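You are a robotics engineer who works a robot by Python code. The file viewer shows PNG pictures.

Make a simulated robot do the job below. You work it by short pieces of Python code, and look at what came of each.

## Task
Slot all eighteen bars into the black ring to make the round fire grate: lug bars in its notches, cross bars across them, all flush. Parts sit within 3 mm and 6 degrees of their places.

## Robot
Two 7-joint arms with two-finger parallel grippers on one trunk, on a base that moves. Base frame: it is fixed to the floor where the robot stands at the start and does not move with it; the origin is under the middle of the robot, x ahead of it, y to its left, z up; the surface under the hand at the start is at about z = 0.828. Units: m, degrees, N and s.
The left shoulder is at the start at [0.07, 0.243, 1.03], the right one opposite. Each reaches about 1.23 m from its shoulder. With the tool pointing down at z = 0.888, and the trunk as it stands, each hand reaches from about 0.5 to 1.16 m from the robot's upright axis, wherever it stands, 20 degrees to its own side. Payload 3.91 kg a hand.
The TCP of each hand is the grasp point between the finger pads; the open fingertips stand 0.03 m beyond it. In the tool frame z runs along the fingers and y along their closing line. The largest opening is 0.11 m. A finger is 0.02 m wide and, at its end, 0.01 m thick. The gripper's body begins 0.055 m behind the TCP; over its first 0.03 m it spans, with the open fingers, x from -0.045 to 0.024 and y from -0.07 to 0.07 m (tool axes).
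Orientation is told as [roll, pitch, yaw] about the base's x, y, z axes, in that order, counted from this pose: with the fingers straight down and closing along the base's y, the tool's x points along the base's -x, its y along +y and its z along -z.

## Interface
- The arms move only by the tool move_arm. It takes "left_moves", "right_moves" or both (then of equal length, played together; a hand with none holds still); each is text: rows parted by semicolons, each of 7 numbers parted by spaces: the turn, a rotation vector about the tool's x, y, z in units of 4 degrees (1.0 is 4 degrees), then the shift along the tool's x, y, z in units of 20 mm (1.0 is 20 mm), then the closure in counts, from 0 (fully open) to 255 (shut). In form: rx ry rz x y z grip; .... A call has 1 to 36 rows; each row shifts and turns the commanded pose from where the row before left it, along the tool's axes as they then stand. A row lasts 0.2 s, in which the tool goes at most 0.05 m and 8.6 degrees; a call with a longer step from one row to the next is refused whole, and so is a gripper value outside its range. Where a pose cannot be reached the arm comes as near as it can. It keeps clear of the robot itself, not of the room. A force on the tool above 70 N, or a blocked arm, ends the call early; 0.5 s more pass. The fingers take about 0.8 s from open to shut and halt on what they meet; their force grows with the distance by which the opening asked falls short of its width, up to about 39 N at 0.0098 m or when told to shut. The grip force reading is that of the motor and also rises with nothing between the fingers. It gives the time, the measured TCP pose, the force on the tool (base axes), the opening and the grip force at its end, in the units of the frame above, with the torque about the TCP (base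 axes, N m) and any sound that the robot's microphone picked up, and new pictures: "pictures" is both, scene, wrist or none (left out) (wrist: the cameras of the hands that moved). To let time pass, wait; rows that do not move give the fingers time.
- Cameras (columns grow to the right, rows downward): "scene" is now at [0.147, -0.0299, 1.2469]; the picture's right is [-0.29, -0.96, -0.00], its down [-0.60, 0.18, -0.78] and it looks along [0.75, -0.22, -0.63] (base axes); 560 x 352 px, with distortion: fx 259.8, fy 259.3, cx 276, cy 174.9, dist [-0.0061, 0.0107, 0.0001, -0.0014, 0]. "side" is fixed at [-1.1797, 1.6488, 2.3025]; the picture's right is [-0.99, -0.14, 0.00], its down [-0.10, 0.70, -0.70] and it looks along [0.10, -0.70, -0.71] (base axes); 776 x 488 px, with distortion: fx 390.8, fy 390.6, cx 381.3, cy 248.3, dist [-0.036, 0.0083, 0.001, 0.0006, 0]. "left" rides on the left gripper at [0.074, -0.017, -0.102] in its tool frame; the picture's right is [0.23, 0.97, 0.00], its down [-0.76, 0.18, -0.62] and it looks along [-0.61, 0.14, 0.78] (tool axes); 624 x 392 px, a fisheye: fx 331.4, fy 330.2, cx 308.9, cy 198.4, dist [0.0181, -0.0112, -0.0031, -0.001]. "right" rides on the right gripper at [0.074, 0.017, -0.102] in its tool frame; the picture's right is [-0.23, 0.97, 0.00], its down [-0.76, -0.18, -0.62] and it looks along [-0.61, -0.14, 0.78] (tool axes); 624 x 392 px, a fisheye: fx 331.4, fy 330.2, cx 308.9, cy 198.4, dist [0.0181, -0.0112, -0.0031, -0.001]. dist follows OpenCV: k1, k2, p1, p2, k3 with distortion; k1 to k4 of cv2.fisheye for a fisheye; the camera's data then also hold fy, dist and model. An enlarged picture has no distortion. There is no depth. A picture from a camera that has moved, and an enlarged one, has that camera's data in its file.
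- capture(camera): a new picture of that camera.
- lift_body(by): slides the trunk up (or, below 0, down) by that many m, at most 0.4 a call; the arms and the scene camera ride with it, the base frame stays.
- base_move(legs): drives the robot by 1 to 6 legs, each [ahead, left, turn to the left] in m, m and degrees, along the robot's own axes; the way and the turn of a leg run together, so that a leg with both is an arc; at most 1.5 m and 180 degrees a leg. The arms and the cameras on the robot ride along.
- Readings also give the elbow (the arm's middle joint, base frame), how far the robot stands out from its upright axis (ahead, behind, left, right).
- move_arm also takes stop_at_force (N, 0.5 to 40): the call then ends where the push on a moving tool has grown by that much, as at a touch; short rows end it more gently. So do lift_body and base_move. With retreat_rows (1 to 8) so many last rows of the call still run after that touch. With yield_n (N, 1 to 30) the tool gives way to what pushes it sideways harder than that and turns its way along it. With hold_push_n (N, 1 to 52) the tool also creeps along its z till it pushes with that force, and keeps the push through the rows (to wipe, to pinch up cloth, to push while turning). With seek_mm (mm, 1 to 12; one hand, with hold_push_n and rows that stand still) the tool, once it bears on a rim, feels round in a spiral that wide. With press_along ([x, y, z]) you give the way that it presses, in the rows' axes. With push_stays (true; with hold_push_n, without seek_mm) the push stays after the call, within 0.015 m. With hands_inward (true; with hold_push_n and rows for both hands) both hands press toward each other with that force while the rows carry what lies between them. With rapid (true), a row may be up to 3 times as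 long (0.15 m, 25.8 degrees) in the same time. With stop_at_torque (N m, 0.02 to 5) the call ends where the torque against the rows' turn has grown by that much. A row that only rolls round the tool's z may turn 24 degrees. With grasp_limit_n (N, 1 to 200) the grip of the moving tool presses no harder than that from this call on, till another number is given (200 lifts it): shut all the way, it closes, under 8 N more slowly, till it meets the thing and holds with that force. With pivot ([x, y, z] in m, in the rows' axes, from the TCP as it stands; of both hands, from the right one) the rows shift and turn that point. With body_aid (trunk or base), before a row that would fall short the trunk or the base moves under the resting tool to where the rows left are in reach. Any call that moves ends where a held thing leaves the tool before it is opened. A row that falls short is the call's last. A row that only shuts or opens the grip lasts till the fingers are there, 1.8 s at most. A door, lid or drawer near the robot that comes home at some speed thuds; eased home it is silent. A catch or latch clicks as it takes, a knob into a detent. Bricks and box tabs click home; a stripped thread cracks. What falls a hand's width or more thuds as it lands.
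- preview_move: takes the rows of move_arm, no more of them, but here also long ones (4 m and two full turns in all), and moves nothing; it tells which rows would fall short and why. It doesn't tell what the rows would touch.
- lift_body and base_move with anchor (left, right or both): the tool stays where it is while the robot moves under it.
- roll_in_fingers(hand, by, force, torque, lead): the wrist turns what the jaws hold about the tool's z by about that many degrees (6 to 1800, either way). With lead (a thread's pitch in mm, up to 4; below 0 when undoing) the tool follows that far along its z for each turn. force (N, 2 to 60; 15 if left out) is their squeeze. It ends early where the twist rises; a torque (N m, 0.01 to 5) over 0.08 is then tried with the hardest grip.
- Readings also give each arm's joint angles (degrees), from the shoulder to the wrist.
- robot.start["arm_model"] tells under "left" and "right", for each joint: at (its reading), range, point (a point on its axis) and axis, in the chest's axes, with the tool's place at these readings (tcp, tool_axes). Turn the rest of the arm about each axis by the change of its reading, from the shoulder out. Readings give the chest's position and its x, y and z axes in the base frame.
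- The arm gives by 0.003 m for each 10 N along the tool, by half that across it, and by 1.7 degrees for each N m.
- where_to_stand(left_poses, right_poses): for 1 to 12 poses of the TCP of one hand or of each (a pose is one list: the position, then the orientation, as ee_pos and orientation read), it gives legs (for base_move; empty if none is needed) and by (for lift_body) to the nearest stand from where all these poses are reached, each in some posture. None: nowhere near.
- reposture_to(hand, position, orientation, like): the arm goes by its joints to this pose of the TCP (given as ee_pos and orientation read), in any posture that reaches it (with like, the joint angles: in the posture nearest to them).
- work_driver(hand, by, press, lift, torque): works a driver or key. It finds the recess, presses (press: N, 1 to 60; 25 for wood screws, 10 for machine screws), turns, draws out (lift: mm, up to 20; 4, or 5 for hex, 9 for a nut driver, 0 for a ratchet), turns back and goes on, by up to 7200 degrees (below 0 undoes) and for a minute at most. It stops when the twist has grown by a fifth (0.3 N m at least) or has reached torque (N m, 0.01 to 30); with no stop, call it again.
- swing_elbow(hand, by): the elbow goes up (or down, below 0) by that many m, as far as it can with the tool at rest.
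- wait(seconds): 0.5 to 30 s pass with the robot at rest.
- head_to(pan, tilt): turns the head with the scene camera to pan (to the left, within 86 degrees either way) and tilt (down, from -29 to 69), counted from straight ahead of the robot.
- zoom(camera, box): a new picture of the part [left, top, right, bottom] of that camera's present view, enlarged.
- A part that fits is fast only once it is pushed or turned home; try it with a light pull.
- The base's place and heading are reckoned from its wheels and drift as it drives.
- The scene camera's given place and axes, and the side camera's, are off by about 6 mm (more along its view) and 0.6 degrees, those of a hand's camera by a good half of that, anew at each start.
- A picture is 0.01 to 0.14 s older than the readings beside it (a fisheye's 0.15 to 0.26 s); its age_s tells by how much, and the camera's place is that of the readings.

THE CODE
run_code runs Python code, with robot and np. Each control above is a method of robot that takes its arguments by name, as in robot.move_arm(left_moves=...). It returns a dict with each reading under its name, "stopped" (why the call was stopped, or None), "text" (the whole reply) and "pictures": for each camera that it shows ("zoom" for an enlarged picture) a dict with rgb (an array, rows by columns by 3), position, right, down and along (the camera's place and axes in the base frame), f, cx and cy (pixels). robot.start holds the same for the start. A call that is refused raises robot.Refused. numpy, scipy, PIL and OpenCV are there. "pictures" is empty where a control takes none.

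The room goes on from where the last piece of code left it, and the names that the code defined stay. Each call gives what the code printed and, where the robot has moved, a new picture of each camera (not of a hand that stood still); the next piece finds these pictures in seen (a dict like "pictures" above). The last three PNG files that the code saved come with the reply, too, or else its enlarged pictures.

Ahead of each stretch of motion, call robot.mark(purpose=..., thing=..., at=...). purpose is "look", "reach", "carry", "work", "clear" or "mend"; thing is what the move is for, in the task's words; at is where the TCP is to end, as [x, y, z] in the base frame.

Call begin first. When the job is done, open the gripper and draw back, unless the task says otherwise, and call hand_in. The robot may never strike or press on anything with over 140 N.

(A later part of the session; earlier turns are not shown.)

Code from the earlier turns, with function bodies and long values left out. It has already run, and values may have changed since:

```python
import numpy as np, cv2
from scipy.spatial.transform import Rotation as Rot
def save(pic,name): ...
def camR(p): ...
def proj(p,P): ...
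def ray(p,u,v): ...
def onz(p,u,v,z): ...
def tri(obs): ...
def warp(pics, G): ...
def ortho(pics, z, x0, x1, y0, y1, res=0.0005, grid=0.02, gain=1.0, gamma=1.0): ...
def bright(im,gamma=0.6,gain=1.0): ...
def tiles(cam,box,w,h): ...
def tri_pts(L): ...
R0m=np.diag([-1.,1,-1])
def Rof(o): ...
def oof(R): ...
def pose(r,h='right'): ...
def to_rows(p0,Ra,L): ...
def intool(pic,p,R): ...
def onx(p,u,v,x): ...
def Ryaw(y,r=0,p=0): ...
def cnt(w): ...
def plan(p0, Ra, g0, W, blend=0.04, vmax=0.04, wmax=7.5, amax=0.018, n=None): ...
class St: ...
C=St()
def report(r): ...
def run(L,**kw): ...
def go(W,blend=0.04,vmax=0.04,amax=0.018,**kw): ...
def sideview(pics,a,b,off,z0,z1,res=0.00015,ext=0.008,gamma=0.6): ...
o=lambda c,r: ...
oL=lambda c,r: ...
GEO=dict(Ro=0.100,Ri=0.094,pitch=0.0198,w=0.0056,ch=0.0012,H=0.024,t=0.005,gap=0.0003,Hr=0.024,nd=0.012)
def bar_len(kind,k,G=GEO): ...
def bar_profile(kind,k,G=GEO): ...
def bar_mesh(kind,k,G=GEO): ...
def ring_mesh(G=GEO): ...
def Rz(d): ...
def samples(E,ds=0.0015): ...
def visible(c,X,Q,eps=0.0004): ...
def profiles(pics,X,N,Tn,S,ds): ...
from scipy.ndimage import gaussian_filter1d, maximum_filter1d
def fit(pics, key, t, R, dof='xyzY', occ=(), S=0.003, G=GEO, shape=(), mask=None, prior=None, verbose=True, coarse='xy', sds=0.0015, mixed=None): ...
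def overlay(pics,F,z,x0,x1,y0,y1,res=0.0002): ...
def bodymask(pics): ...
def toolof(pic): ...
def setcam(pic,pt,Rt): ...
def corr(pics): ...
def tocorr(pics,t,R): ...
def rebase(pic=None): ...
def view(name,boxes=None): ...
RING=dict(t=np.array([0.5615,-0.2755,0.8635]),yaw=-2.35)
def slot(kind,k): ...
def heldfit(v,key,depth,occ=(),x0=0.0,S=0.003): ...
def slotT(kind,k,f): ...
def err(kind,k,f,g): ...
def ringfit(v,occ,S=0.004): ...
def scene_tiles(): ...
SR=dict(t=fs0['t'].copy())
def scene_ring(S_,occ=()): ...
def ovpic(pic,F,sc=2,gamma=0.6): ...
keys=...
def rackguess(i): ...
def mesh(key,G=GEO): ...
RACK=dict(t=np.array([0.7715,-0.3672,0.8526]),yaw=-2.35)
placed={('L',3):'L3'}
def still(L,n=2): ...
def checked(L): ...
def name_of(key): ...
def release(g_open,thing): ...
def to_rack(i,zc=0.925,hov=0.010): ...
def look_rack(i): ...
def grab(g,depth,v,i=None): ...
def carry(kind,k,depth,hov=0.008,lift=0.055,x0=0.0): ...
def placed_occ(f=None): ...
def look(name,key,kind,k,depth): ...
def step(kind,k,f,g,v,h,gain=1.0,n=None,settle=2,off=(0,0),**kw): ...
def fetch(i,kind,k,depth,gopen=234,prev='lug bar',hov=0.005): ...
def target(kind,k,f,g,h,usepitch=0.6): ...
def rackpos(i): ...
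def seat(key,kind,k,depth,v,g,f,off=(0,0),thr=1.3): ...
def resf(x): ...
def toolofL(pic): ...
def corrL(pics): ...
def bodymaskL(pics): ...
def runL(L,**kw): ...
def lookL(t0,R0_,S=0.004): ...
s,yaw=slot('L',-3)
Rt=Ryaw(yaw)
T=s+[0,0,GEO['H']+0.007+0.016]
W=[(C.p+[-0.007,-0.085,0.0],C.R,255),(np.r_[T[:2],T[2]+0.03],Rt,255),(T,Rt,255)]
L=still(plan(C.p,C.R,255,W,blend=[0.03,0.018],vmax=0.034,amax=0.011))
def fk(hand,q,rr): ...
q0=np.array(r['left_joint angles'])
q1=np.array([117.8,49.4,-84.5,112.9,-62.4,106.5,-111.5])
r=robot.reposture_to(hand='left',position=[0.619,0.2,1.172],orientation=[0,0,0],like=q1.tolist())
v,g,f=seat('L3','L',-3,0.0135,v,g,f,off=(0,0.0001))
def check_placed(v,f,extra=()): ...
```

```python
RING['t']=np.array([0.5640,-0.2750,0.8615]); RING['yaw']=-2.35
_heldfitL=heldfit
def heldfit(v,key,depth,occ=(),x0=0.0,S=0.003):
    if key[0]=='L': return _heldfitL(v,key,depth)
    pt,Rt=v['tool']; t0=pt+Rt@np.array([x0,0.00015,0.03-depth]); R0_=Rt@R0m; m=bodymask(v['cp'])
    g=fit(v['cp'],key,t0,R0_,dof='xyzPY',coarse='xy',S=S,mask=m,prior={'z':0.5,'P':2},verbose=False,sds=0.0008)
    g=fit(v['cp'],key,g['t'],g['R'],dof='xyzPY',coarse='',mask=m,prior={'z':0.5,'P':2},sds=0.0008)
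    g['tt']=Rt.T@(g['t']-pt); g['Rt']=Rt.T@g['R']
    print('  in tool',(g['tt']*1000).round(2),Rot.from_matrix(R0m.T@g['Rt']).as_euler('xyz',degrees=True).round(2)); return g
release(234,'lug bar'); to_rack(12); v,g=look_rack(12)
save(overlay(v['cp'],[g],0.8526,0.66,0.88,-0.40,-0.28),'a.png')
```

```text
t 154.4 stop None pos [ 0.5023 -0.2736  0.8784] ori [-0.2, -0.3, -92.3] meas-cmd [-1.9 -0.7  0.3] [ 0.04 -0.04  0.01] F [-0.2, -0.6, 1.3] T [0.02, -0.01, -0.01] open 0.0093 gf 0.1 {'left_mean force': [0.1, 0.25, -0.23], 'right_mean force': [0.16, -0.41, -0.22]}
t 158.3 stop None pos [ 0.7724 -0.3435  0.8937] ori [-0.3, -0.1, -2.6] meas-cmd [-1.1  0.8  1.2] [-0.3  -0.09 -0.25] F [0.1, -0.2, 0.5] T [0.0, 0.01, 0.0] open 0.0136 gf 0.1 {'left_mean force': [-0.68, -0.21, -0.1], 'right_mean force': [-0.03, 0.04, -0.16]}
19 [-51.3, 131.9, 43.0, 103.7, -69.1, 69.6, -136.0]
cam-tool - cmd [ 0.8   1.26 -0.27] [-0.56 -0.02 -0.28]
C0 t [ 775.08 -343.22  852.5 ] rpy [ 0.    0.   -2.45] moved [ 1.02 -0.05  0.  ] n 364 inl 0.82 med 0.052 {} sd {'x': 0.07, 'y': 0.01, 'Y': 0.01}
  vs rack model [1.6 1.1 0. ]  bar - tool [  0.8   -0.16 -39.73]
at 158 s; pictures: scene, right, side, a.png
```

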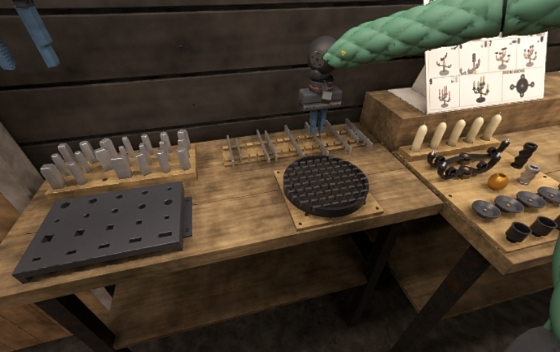

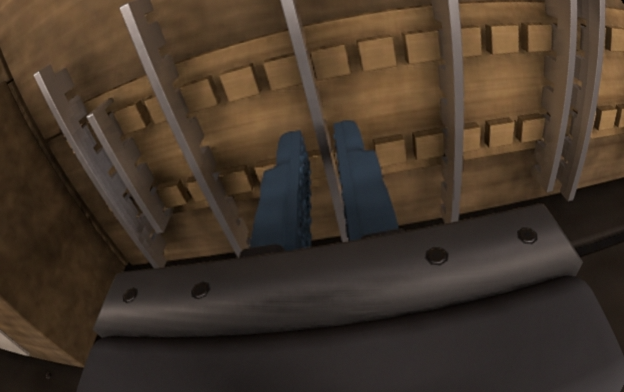

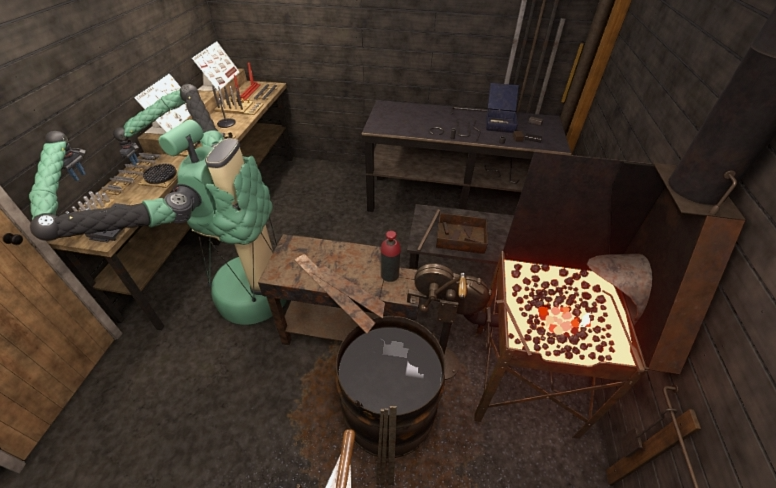

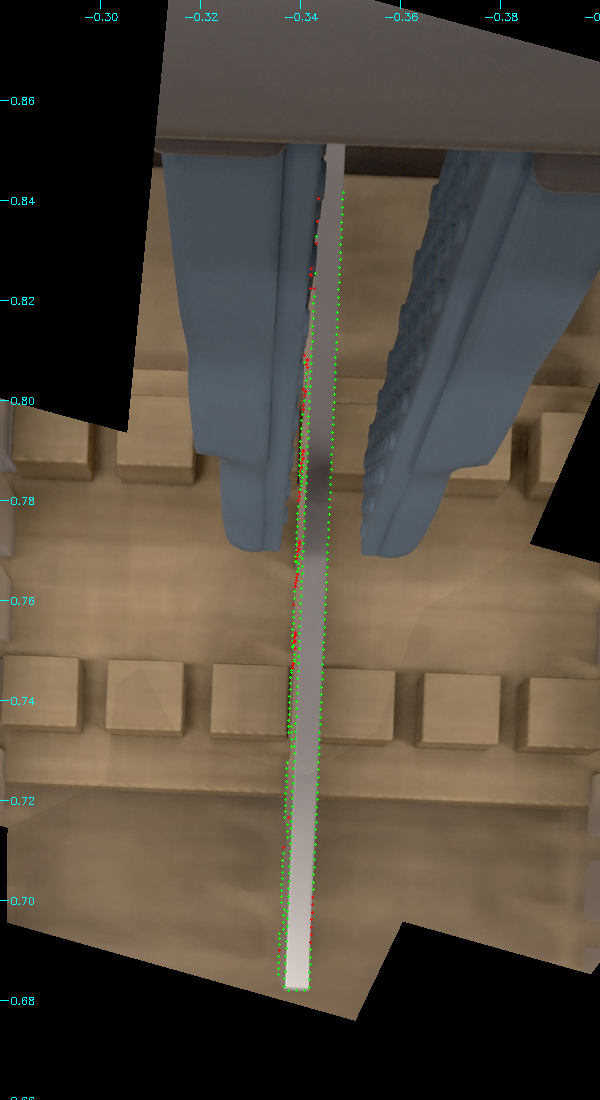

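```python
DC=0.0078
grab(g,DC,v,12); carry('C',0,DC,hov=0.006,lift=0.05)
v,g,f=look('pC0','C0','C',0,DC)
save(overlay(v['cp'],[f,g],0.862,0.44,0.70,-0.40,-0.15,res=0.0003),'a.png'); save(ovpic(v['cp'][2],[g,f]),'b.png')
```

```text
t 159.8 stop None pos [ 0.7733 -0.345   0.876 ] ori [0.1, 0.0, -2.0] meas-cmd [-1.8 -1.8  1.3] [ 0.1  -0.    0.45] F [0.3, 0.1, -0.3] T [0.0, 0.01, -0.06] open 0.004 gf 39.8 {}
t 162.5 stop None pos [ 0.562  -0.2752  0.9149] ori [0.2, -0.4, -2.5] meas-cmd [-2.  -0.2  1.6] [ 0.18 -0.41 -0.15] F [-0.1, -0.6, -1.1] T [0.02, -0.01, -0.04] open 0.004 gf 39.3 {'left_mean force': [-0.1, 0.14, -0.61], 'right_mean force': [0.05, 0.58, -1.68]}
13 [-39.6, 123.9, 41.3, 132.5, -73.6, 70.1, -115.3]
cam-tool - cmd [-1.36 -1.22 -0.74] [ 0.06 -0.29 -0.32]
C0 t [ 559.85 -276.02  890.14] rpy [ 0.07 -0.32 -2.8 ] moved [-0.02 -0.01 -0.11] n 407 inl 0.55 med 0.105 {} sd {'x': 0.05, 'y': 0.02, 'z': 0.12, 'P': 0.07, 'Y': 0.02}
  in tool [ 2.91  0.04 22.4 ] [ 0.   -0.03 -0.13]
ring t [ 562.18 -275.56  861.17] rpy [-0.01 -0.05 -2.44] moved [-0.01 -0.01 -0.  ] n 1019 inl 0.82 med 0.045 {} sd {'x': 0.01, 'y': 0.02, 'z': 0.01, 'R': 0.02, 'P': 0.02, 'Y': 0.01}
  bar vs slot: along -2.28 across -0.56 up 28.98  rpy [ 0.08 -0.26 -0.36]
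at 163 s; pictures: scene, right, side, a.png, b.png
```

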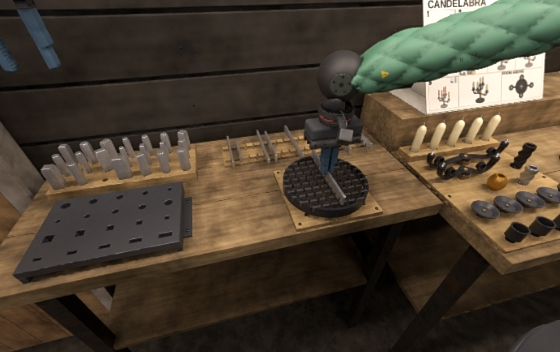

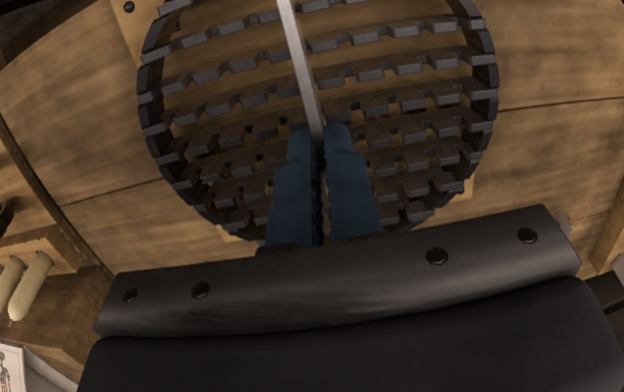

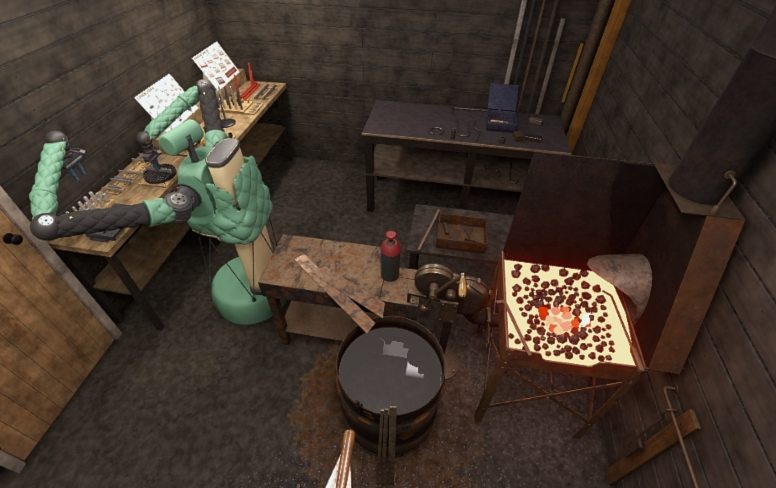

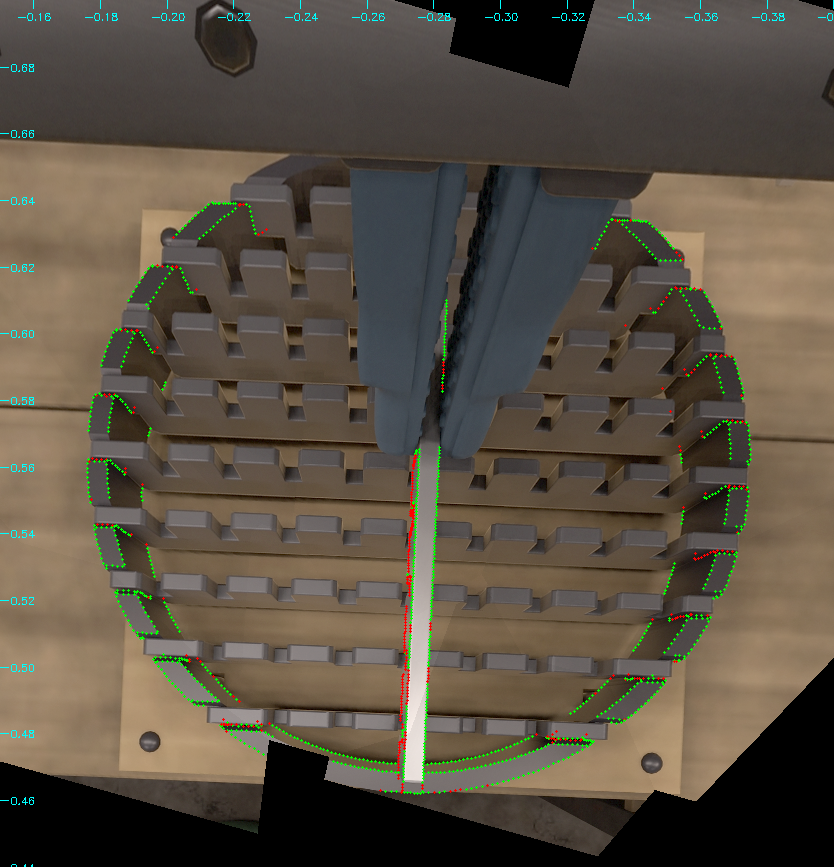

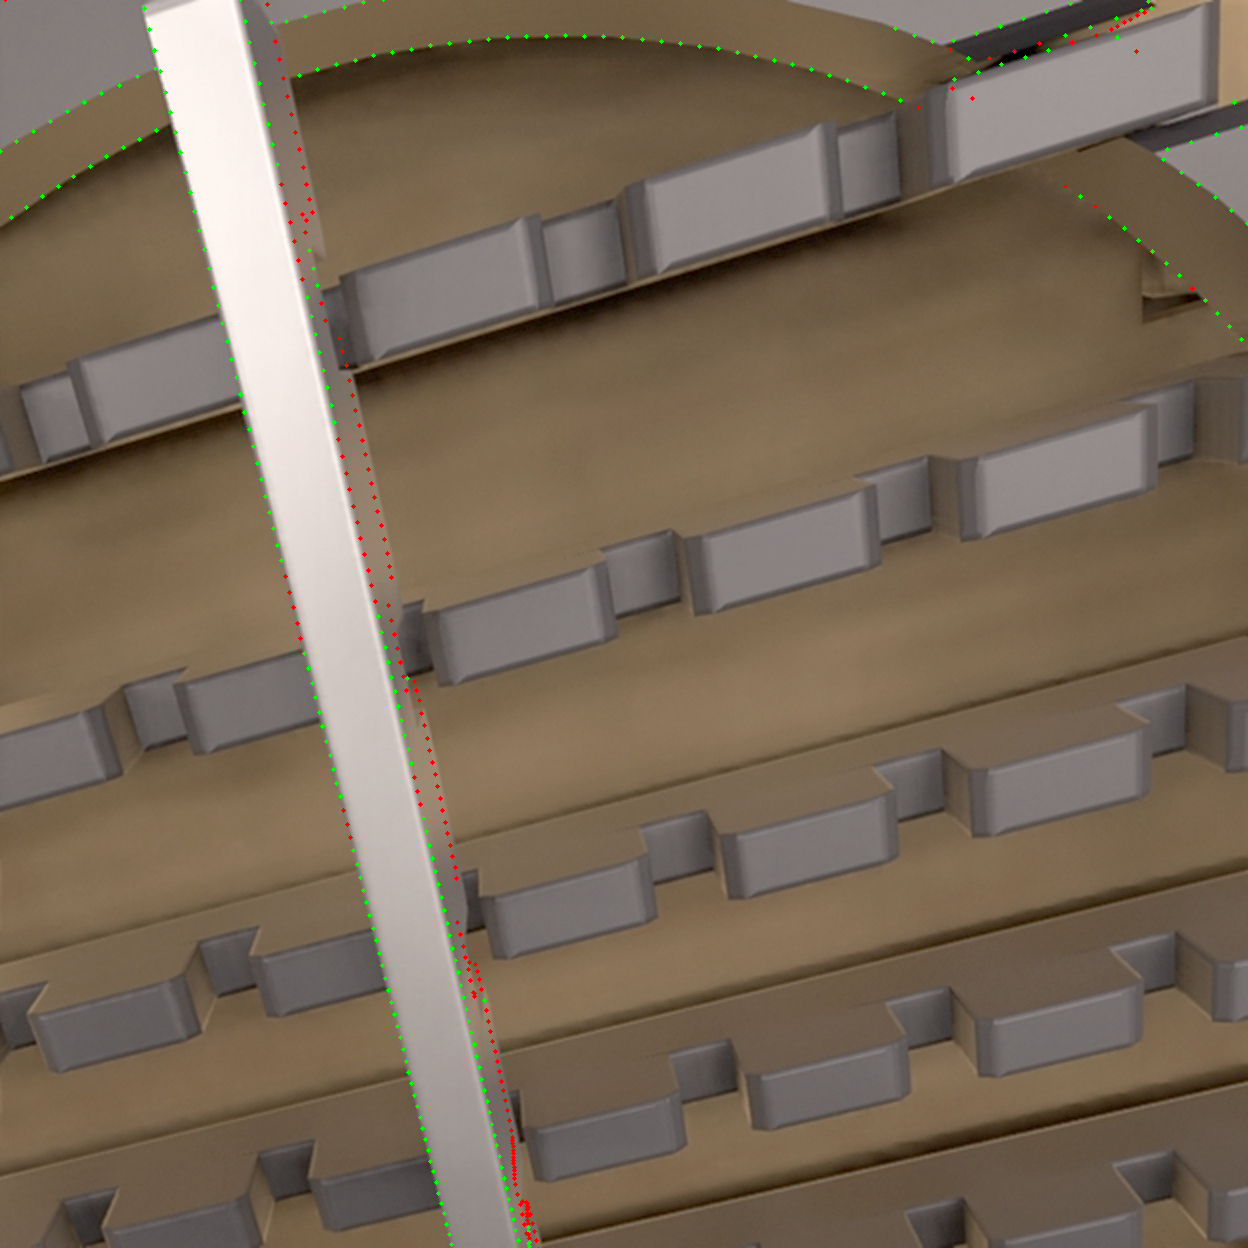

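```python
def half(key): return bar_len('C',int(key[1]))[1]-0.00045
def endstrip(v,key,t,R,res=0.00004):
    a=half(key); s=np.arange(-a-0.008,-a+0.014,res); yy=np.arange(0.006,-0.006,-res)
    Gd=t+s[None,:,None]*R[:,0]+yy[:,None,None]*R[:,1]
    Gc=Gd[len(yy)//2,[0,-1]]; best=None
    for p_ in v['cp']:
        uv=proj(p_,Gd[[0,0,-1,-1],[0,-1,0,-1]]); ok=(uv>2).all() and (uv<621).all()
        if ok and (best is None or p_['f']>best['f']): best=p_
    im=warp(best if best is not None else v['cp'],Gd); return s,yy,im
pt,Rt=v['tool']; t0=pt+Rt@np.array([0,0.0001,0.0222]); s,yy,im=endstrip(v,'C0',t0,Rt@R0m)
im2=bright(im).copy()
for k_ in range(-8,14): c_=int((k_+8)*25); cv2.line(im2,(c_,0),(c_,12 if k_ else 60),(0,255,255),1)
save(cv2.resize(im2,None,fx=2,fy=2),'a.png')
pr=im[np.abs(yy)<0.0015].astype(float).mean((0,2)); print(np.c_[(s[::5]+half('C0'))*1000,pr[::5]][25:60].round(1).tolist())
```

```text
[[-3.0, 16.4], [-2.8, 58.5], [-2.6, 68.4], [-2.4, 68.5], [-2.2, 68.7], [-2.0, 68.7], [-1.8, 68.9], [-1.6, 68.5], [-1.4, 68.6], [-1.2, 68.6], [-1.0, 68.4], [-0.8, 68.6], [-0.6, 65.0], [-0.4, 72.6], [-0.2, 119.7], [-0.0, 132.1], [0.2, 149.8], [0.4, 209.3], [0.6, 209.0], [0.8, 208.9], [1.0, 208.7], [1.2, 208.1], [1.4, 208.3], [1.6, 208.1], [1.8, 207.6], [2.0, 207.6], [2.2, 207.3], [2.4, 207.9], [2.6, 208.0], [2.8, 208.1], [3.0, 208.2], [3.2, 208.1], [3.4, 208.5], [3.6, 208.2], [3.8, 208.4]]
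at 163 s; pictures: a.png
```

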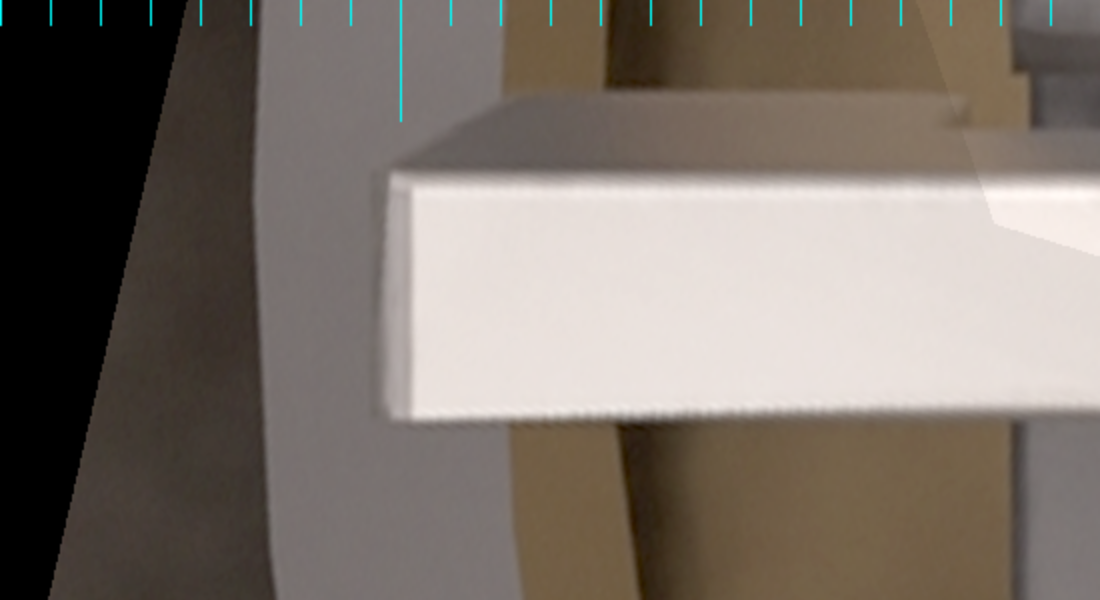

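```python
def heldfit(v,key,depth,occ=(),x0=0.0,S=0.003):
    if key[0]=='L': return _heldfitL(v,key,depth)
    pt,Rt=v['tool']; tt=np.array([0,0.00015,0.03-depth]); R_=Rt@R0m; t0=pt+Rt@tt
    s,yy,im=endstrip(v,key,t0,R_); s=s+half(key)
    pr=np.log(im[np.abs(yy)<0.0015].astype(float).mean(0)+10); gr=np.linalg.norm(gaussian_filter1d(pr,2,axis=0,order=1),axis=1)/0.04
    k=[i for i in range(len(s)-2,1,-1) if s[i]<0.0045 and gr[i]>0.45 and gr[i]>=gr[i-1] and gr[i]>=gr[i+1]]
    end=s[k[0]]-0.0006; tt[0]=-end
    im2=bright(im).copy(); c_=int((end+0.008)/0.00004); cv2.line(im2,(c_,0),(c_,60),(0,255,0),1); cv2.line(im2,(c_,240),(c_,299),(0,255,0),1)
    for yv in(0.00245,-0.00245): r_=int((0.006-yv)/0.00004); cv2.line(im2,(480,r_),(549,r_),(0,255,0),1)
    save(im2,'end.png')
    t=pt+Rt@tt; print('  in tool',(tt*1000).round(2))
    return dict(key=key,t=t,R=R_,tt=tt,Rt=R0m.copy(),X=np.zeros((0,3)),inl=np.zeros(0,bool))
g=heldfit(v,'C0',DC); v['err']=err('C',0,f,g)
```

```text
in tool [ 0.36  0.15 22.2 ]
  bar vs slot: along 0.27 across -0.46 up 29.18  rpy [ 0.08 -0.23 -0.23]
at 163 s; pictures: end.png
```

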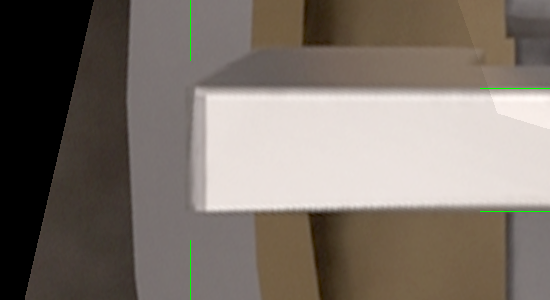

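```python
r=step('C',0,f,g,v,0.0135,gain=0.7,stop_at_force=8)
v,g,f=look('pC0b','C0','C',0,DC)
z=robot.zoom(camera='scene',box=[290,155,384,214])['pictures']['zoom']; save(cv2.resize(bright(z),None,fx=2,fy=2,interpolation=cv2.INTER_CUBIC),'a.png')
```

```text
cmd delta [ -0.1    0.35 -15.68] [-0.05  0.16  0.16]
t 163.9 stop None pos [ 0.5629 -0.2765  0.8996] ori [0.1, -0.4, -2.5] meas-cmd [ 0.4 -0.6  2.7] [ 0.07 -0.28  0.01] F [0.2, -0.6, -1.4] T [0.03, 0.0, -0.02] open 0.004 gf 39.0 {'left_mean force': [-0.13, -0.16, -0.02], 'right_mean force': [0.21, 0.22, -1.84]}
[-40.8, 124.2, 40.6, 132.7, -75.1, 68.8, -114.7]
cam-tool - cmd [1.38 1.31 1.03] [-0.   -0.19 -0.04]
  in tool [ 0.36  0.15 22.2 ]
ring t [ 563.07 -274.26  861.12] rpy [-0.03 -0.08 -2.34] moved [ 0. -0. -0.] n 944 inl 0.86 med 0.042 {} sd {'x': 0.01, 'y': 0.02, 'z': 0.01, 'R': 0.02, 'P': 0.02, 'Y': 0.01}
  bar vs slot: along 0.65 across -0.12 up 14.58  rpy [ 0.05 -0.23 -0.21]
at 164 s; pictures: scene, right, side, end.png, a.png
```

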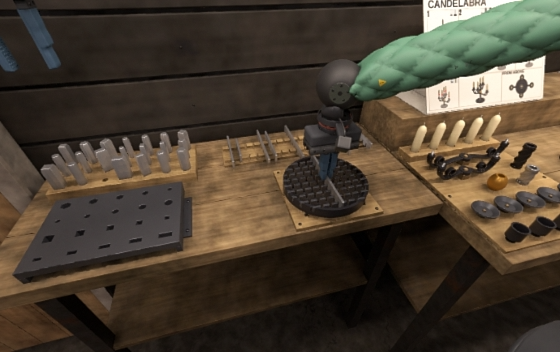

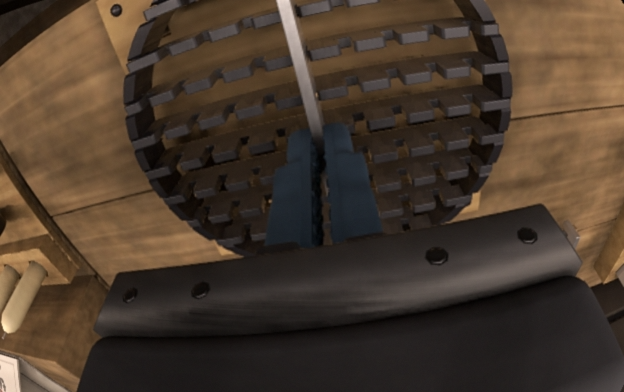

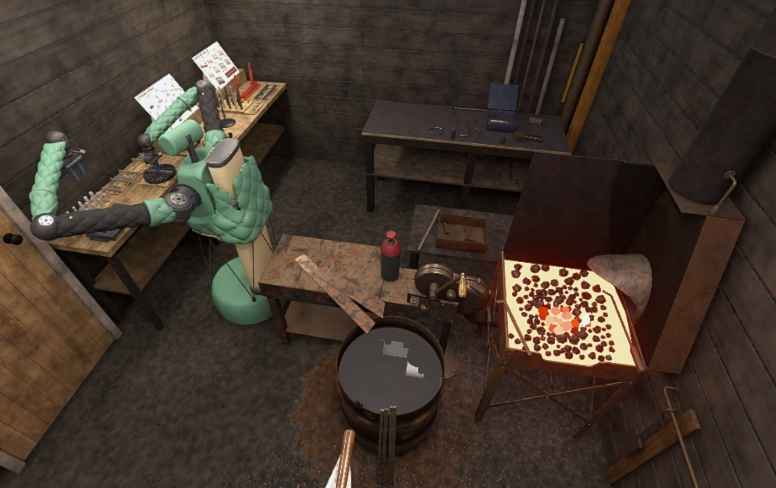

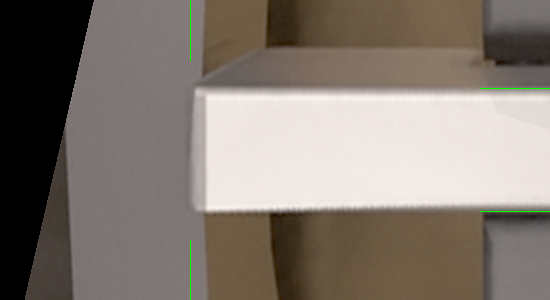

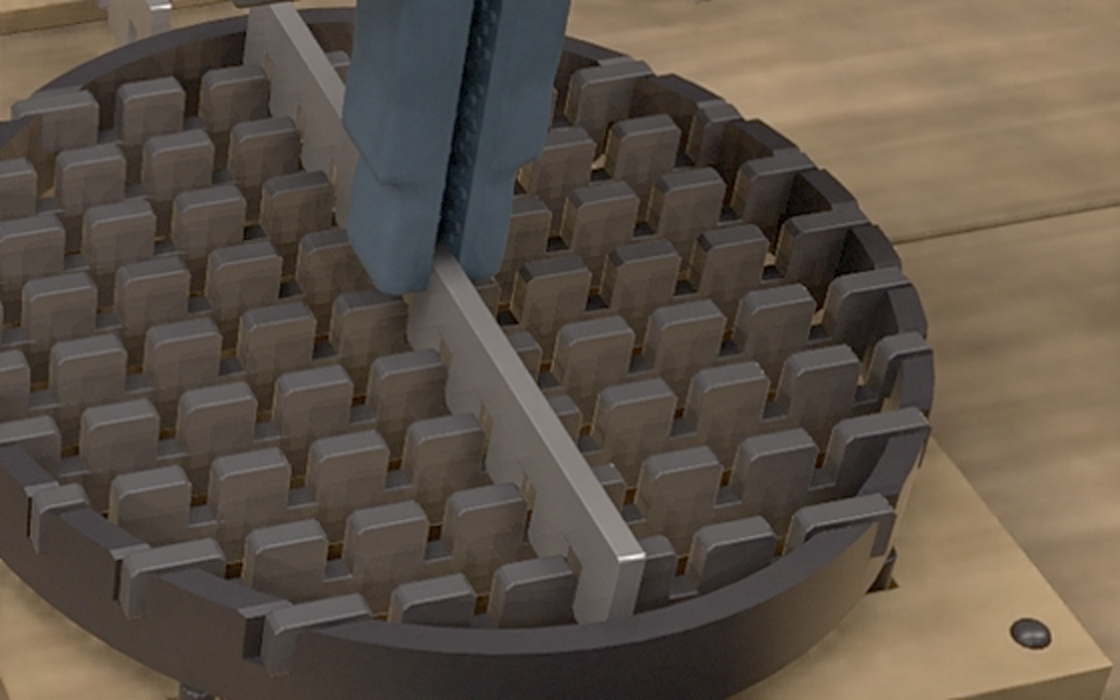

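```python
r=step('C',0,f,g,v,DC-0.0003,gain=0.7,n=3,stop_at_force=10)
v,g,f=look('pC0c','C0','C',0,DC)
z=robot.zoom(camera='scene',box=[290,155,384,214])['pictures']['zoom']; save(cv2.resize(bright(z),None,fx=2,fy=2,interpolation=cv2.INTER_CUBIC),'a.png')
```

```text
cmd delta [-0.38  0.11 -7.08] [-0.03  0.16  0.15]
t 165.2 stop None pos [ 0.5628 -0.2747  0.8912] ori [0.2, 0.2, -2.1] meas-cmd [-0.7 -0.2  0.4] [0.23 0.34 0.3 ] F [0.3, 0.1, -1.5] T [-0.04, 0.0, 0.01] open 0.004 gf 39.7 {'left_mean force': [-0.25, -0.1, -0.41], 'right_mean force': [-0.56, -0.62, 0.04]}
[-41.5, 124.5, 40.3, 132.5, -75.3, 68.3, -115.1]
cam-tool - cmd [ 0.18 -0.47  1.18] [0.09 0.37 0.27]
  in tool [ 0.4   0.15 22.2 ]
ring t [ 562.29 -275.45  862.34] rpy [-0.01  0.02 -2.37] moved [ 0.  0. -0.] n 968 inl 0.83 med 0.044 {} sd {'x': 0.01, 'y': 0.02, 'z': 0.01, 'R': 0.02, 'P': 0.02, 'Y': 0.01}
  bar vs slot: along 0.92 across 0.75 up 7.46  rpy [0.06 0.2  0.24]
at 165 s; pictures: scene, right, side, end.png, a.png
```

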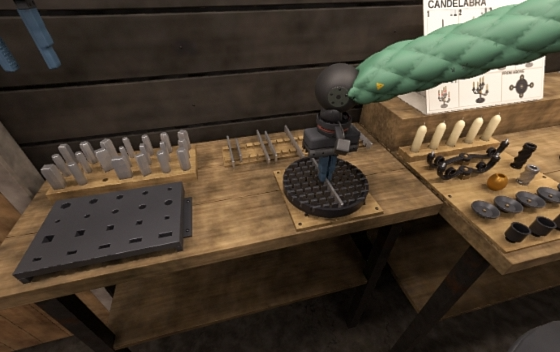

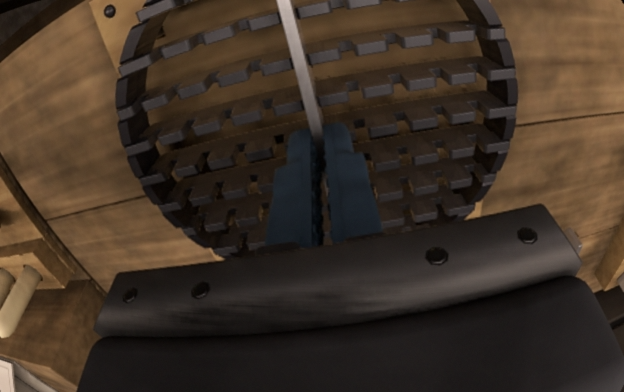

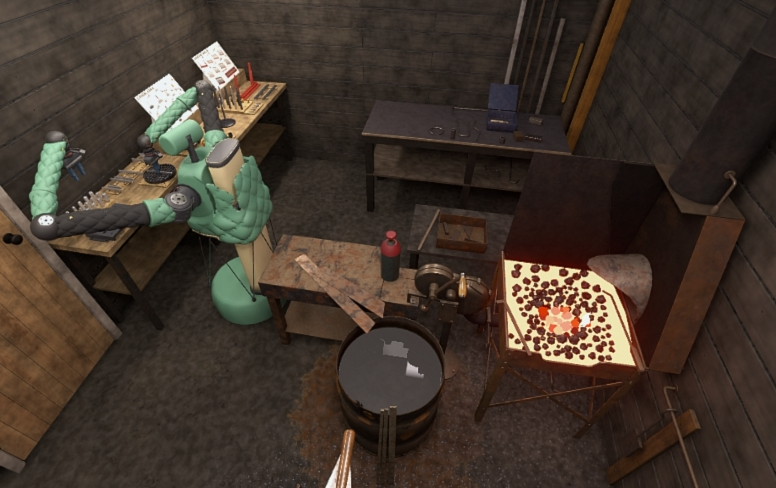

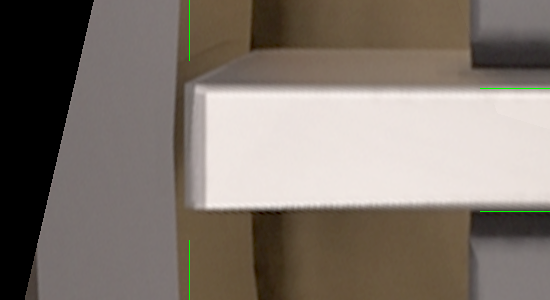

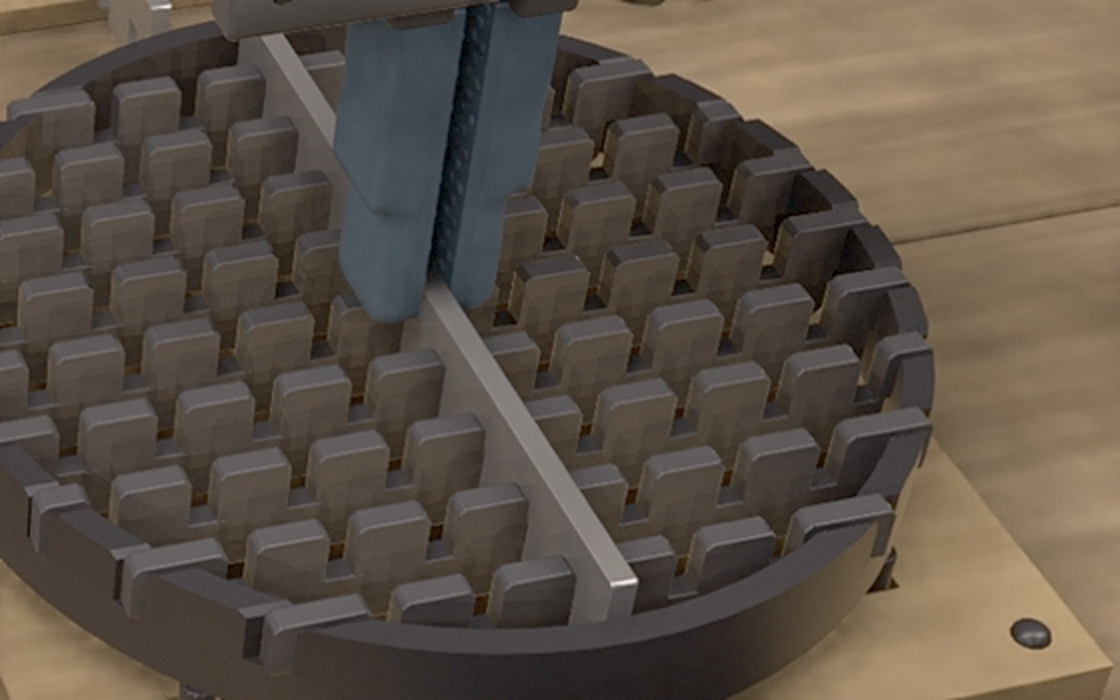

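```python
def letgo(thing):
    rebase(); robot.mark(purpose='clear',thing=thing,at=(C.p+[0,0,0.03]).round(4).tolist())
    return run(still([(C.p.copy(),C.R.copy(),cnt(0.0135))],1),pictures='none')
r=letgo('cross bar'); print([l for l in r['text'].split('\n') if 'sound' in l or 'heard' in l])
def scene_shot(name='a.png',box=[278,148,378,220]):
    z=robot.zoom(camera='scene',box=box)['pictures']['zoom']; save(cv2.resize(bright(z),None,fx=2,fy=2,interpolation=cv2.INTER_CUBIC),name); return z
scene_shot()
def scene_check(items):
    S_=scene_tiles(); allb=dict(placed); allb.update(items)
    fs=scene_ring(S_,occ=[(key,)+slotT(kd,k,dict(t=SR['t'],R=Rz(-2.3))) for (kd,k),key in allb.items()])
    out={}
    for (kd,k),key in items.items():
        s,Rs=slotT(kd,k,fs); occ=[('ring',fs['t'],fs['R'])]+[(k2,)+slotT(a,b,fs) for (a,b),k2 in allb.items() if (a,b)!=(kd,k)]
        b=fit(S_,key,s,Rs,dof='zP',coarse='zP',S=0.006,occ=occ,verbose=False); e,a=err(kd,k,fs,b); out[(kd,k)]=(e,a,b)
    return S_,fs,out
S_,fs,o_=scene_check({('C',0):'C0'})
```

```text
t 165.9 stop None pos [ 0.5621 -0.2759  0.8927] ori [0.2, 0.2, -2.1] meas-cmd [-1.6 -1.   0.7] [ 0.14 -0.03  0.03] F [-1.0, 0.3, 0.7] T [-0.03, -0.03, 0.01] open 0.0132 gf 0.0 {'left_mean force': [-0.21, -0.02, -0.23], 'right_mean force': [-0.06, 0.02, -0.59]}
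[]
ring t [ 567.35 -274.66  856.71] rpy [-0.16  0.14 -2.32] moved [ 0.   -0.01 -0.01] n 1179 inl 0.59 med 0.096 {} sd {'x': 0.04, 'y': 0.03, 'z': 0.04, 'R': 0.01, 'P': 0.01, 'Y': 0.02}
  bar vs slot: along 0.00 across 0.00 up -0.10  rpy [-0.    0.05 -0.  ]
at 166 s; pictures: scene, right, side, a.png
```

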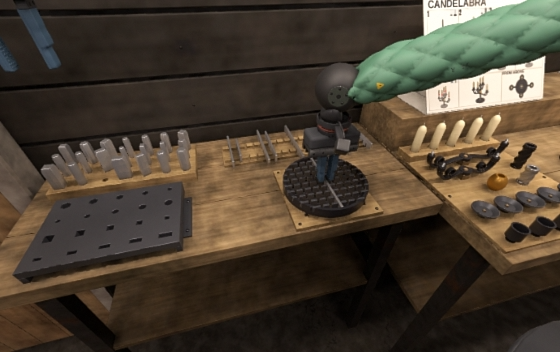

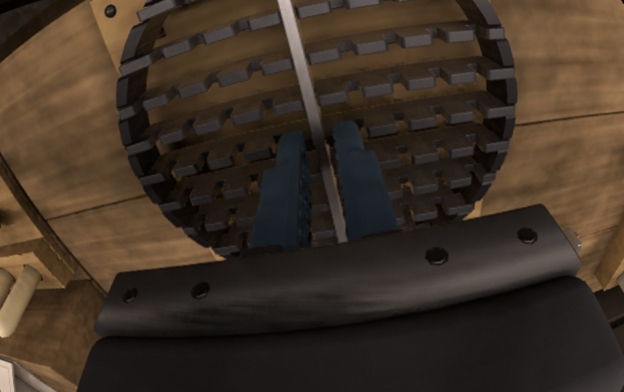

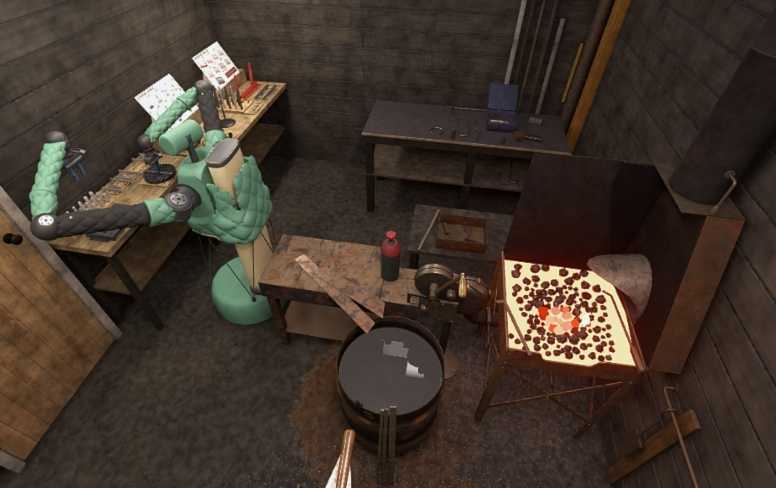

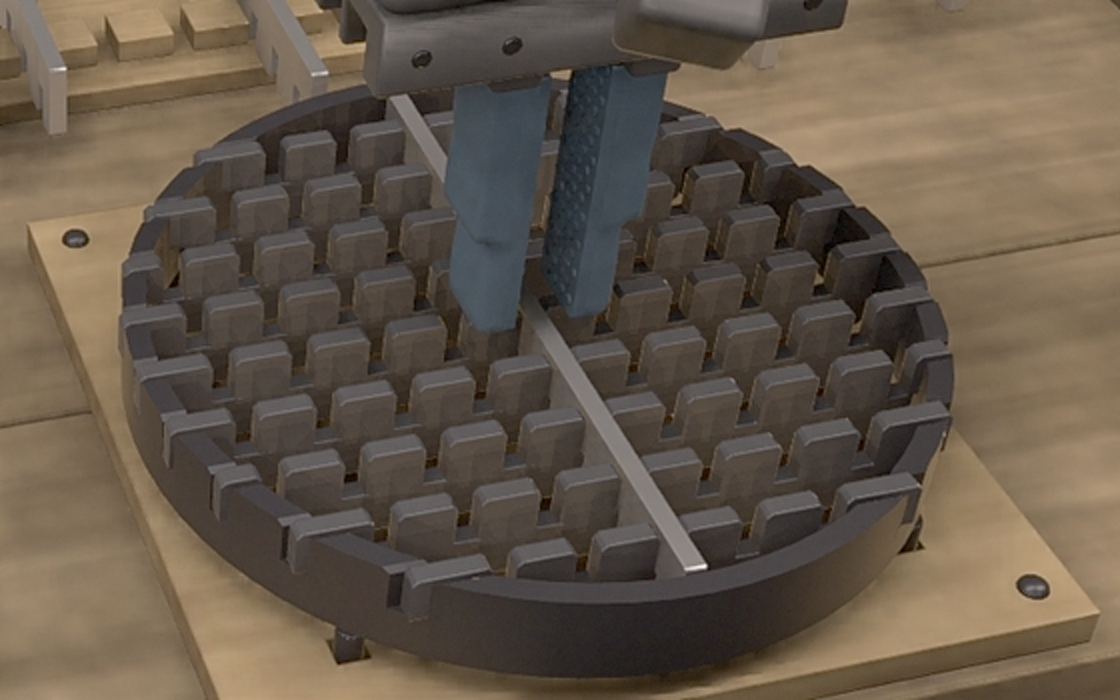

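```python
placed[('C',0)]='C0'
def fetchC(i,k,depth=DC):
    to_rack(i); v,g=look_rack(i)
    assert g['q']>0.45 and np.abs(g['t']-rackpos(i)).max()<0.0045 and abs(g['e'][2]-RACK['yaw'])<0.8
    grab(g,depth,v,i); carry('C',k,depth,hov=0.006,lift=0.05)
    return look('pC%d'%k,keys[i],'C',k,depth)
def seatC(key,k,v,g,f,depth=DC,off=(0,0),thr=1.3):
    e=v['err'][0]-np.r_[off,0]*1000
    if max(abs(e[0]),abs(e[1]))>thr and e[2]>25.5:
        step('C',k,f,g,v,GEO['H']+0.001,gain=0.8,off=off); v,g,f=look('b',key,'C',k,depth); e=v['err'][0]-np.r_[off,0]*1000
    assert max(abs(e[0]),abs(e[1]))<1.6
    r=step('C',k,f,g,v,depth-0.0002,gain=0.7,off=off,stop_at_force=8)
    v,g,f=look('c',key,'C',k,depth)
    Fm=np.array(r.get('right_mean force',r['right_force']))
    if r['stopped'] is None and v['err'][0][2]<depth*1000+1.6 and np.linalg.norm(Fm)<6:
        letgo('cross bar'); S_,fs,o_=scene_check({('C',k):key}); e,a,_=o_[('C',k)]
        if abs(e[2])<1.2 and abs(a[1])<0.7: placed[('C',k)]=key; print('SEATED C',k)
    scene_shot(); return v,g,f
v,g,f=fetchC(9,1)
```

```text
t 168.4 stop None pos [ 0.7746 -0.2718  0.8932] ori [-0.1, -0.3, -2.4] meas-cmd [-1.8  0.9  0.7] [-0.11 -0.3  -0.05] F [-0.3, 0.1, 1.2] T [0.02, -0.01, -0.02] open 0.0132 gf 0.1 {'left_mean force': [-0.15, 0.07, 0.4], 'right_mean force': [0.04, -0.23, -0.2]}
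12 [-52.8, 137.4, 45.2, 104.4, -67.6, 67.6, -130.6]
cam-tool - cmd [1.8  0.87 0.2 ] [-0.21 -0.18 -0.09]
C1 t [ 779.12 -271.54  852.5 ] rpy [ 0.    0.   -2.21] moved [0. 0. 0.] n 342 inl 0.90 med 0.051 {} sd {'x': 0.06, 'y': 0.01, 'Y': 0.01}
  vs rack model [2.7  1.14 0.  ]  bar - tool [  0.9    0.27 -40.2 ]
t 169.9 stop None pos [ 0.7763 -0.2722  0.8752] ori [0.0, 0.1, -2.1] meas-cmd [-2.8 -0.7  0.5] [0.   0.1  0.11] F [0.4, -0.4, 1.3] T [-0.01, 0.09, 0.01] open 0.0039 gf 38.2 {}
t 172.9 stop None pos [ 0.5615 -0.2562  0.9107] ori [0.1, -0.3, -2.2] meas-cmd [-3.3 -1.  -2.6] [ 0.09 -0.3   0.15] F [0.0, 0.1, -1.1] T [-0.02, -0.03, -0.02] open 0.0039 gf 38.7 {'left_mean force': [0.41, 0.22, 0.19], 'right_mean force': [-0.02, 0.03, -1.35]}
13 [-40.5, 126.5, 42.3, 132.5, -72.9, 68.7, -113.7]
cam-tool - cmd [-1.21 -1.33 -2.71] [-0.15 -0.25  0.05]
  in tool [ 0.52  0.15 22.2 ]
ring t [ 563.07 -276.08  861.36] rpy [-0.14 -0.01 -2.46] moved [0. 0. 0.] n 1079 inl 0.85 med 0.049 {} sd {'x': 0.01, 'y': 0.01, 'z': 0.01, 'R': 0.02, 'P': 0.02, 'Y': 0.01}
  bar vs slot: along -0.72 across -0.23 up 27.06  rpy [ 0.   -0.25  0.16]
at 173 s; pictures: scene, right, side, end.png
```

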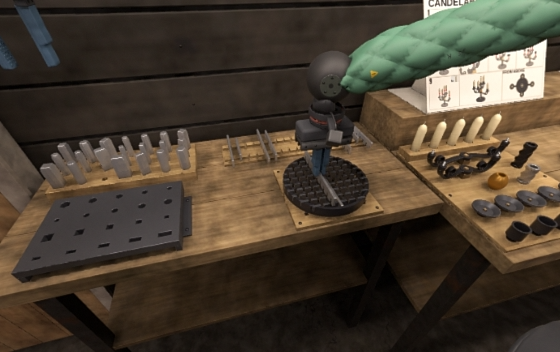

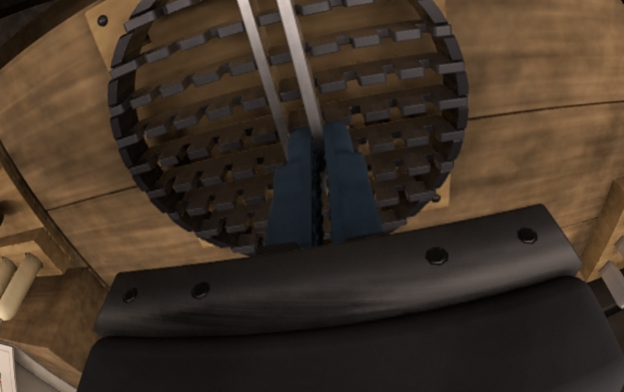

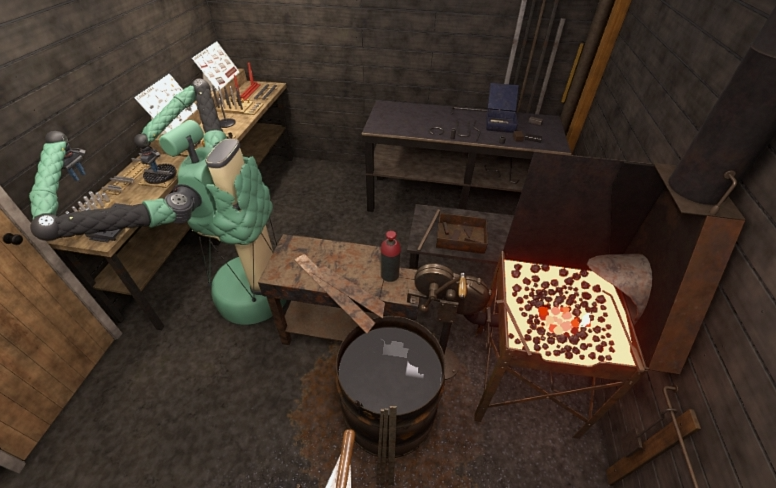

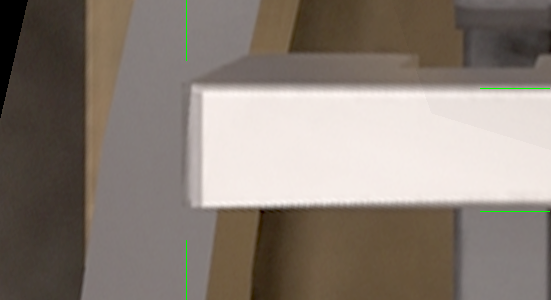

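```python
v,g,f=seatC('C1',1,v,g,f,off=(-0.0004,0))
```

```text
cmd delta [  0.3    0.11 -19.46] [ 0.01  0.17 -0.11]
t 174.4 stop None pos [ 0.563  -0.2544  0.8929] ori [0.1, -0.5, -2.2] meas-cmd [-0.9  2.   1.8] [ 0.22 -0.42  0.21] F [2.8, -0.9, -1.6] T [0.01, -0.07, 0.0] open 0.0039 gf 38.7 {'left_mean force': [-0.09, 0.03, 0.18], 'right_mean force': [2.47, -0.23, -1.26]}
[-41.9, 126.9, 41.3, 132.9, -75.0, 67.0, -112.7]
cam-tool - cmd [-0.27  0.4   0.21] [-0.03 -0.28  0.24]
  in tool [ 0.52  0.15 22.2 ]
ring t [ 562.54 -275.95  861.  ] rpy [-0.14 -0.02 -2.32] moved [-0.    0.01 -0.01] n 939 inl 0.84 med 0.042 {} sd {'x': 0.01, 'y': 0.02, 'z': 0.01, 'R': 0.02, 'P': 0.02, 'Y': 0.01}
  bar vs slot: along -0.09 across 0.21 up 8.17  rpy [-0.02 -0.34  0.14]
t 175.2 stop None pos [ 0.5609 -0.2541  0.8937] ori [0.2, 0.0, -2.3] meas-cmd [-2.7  1.9  2.4] [ 0.37  0.35 -0.12] F [0.5, -0.5, 1.1] T [0.0, -0.01, 0.01] open 0.0135 gf 0.0 {'left_mean force': [0.45, 0.33, 0.11], 'right_mean force': [0.9, -0.28, -0.23]}
ring t [ 567.36 -274.67  856.68] rpy [-0.18  0.16 -2.29] moved [ 0.02 -0.01 -0.01] n 1222 inl 0.58 med 0.097 {} sd {'x': 0.04, 'y': 0.02, 'z': 0.04, 'R': 0.01, 'P': 0.01, 'Y': 0.01}
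  bar vs slot: along -0.00 across -0.00 up 0.05  rpy [-0.    0.25  0.  ]
SEATED C 1
at 175 s; pictures: scene, right, side, end.png, a.png
```

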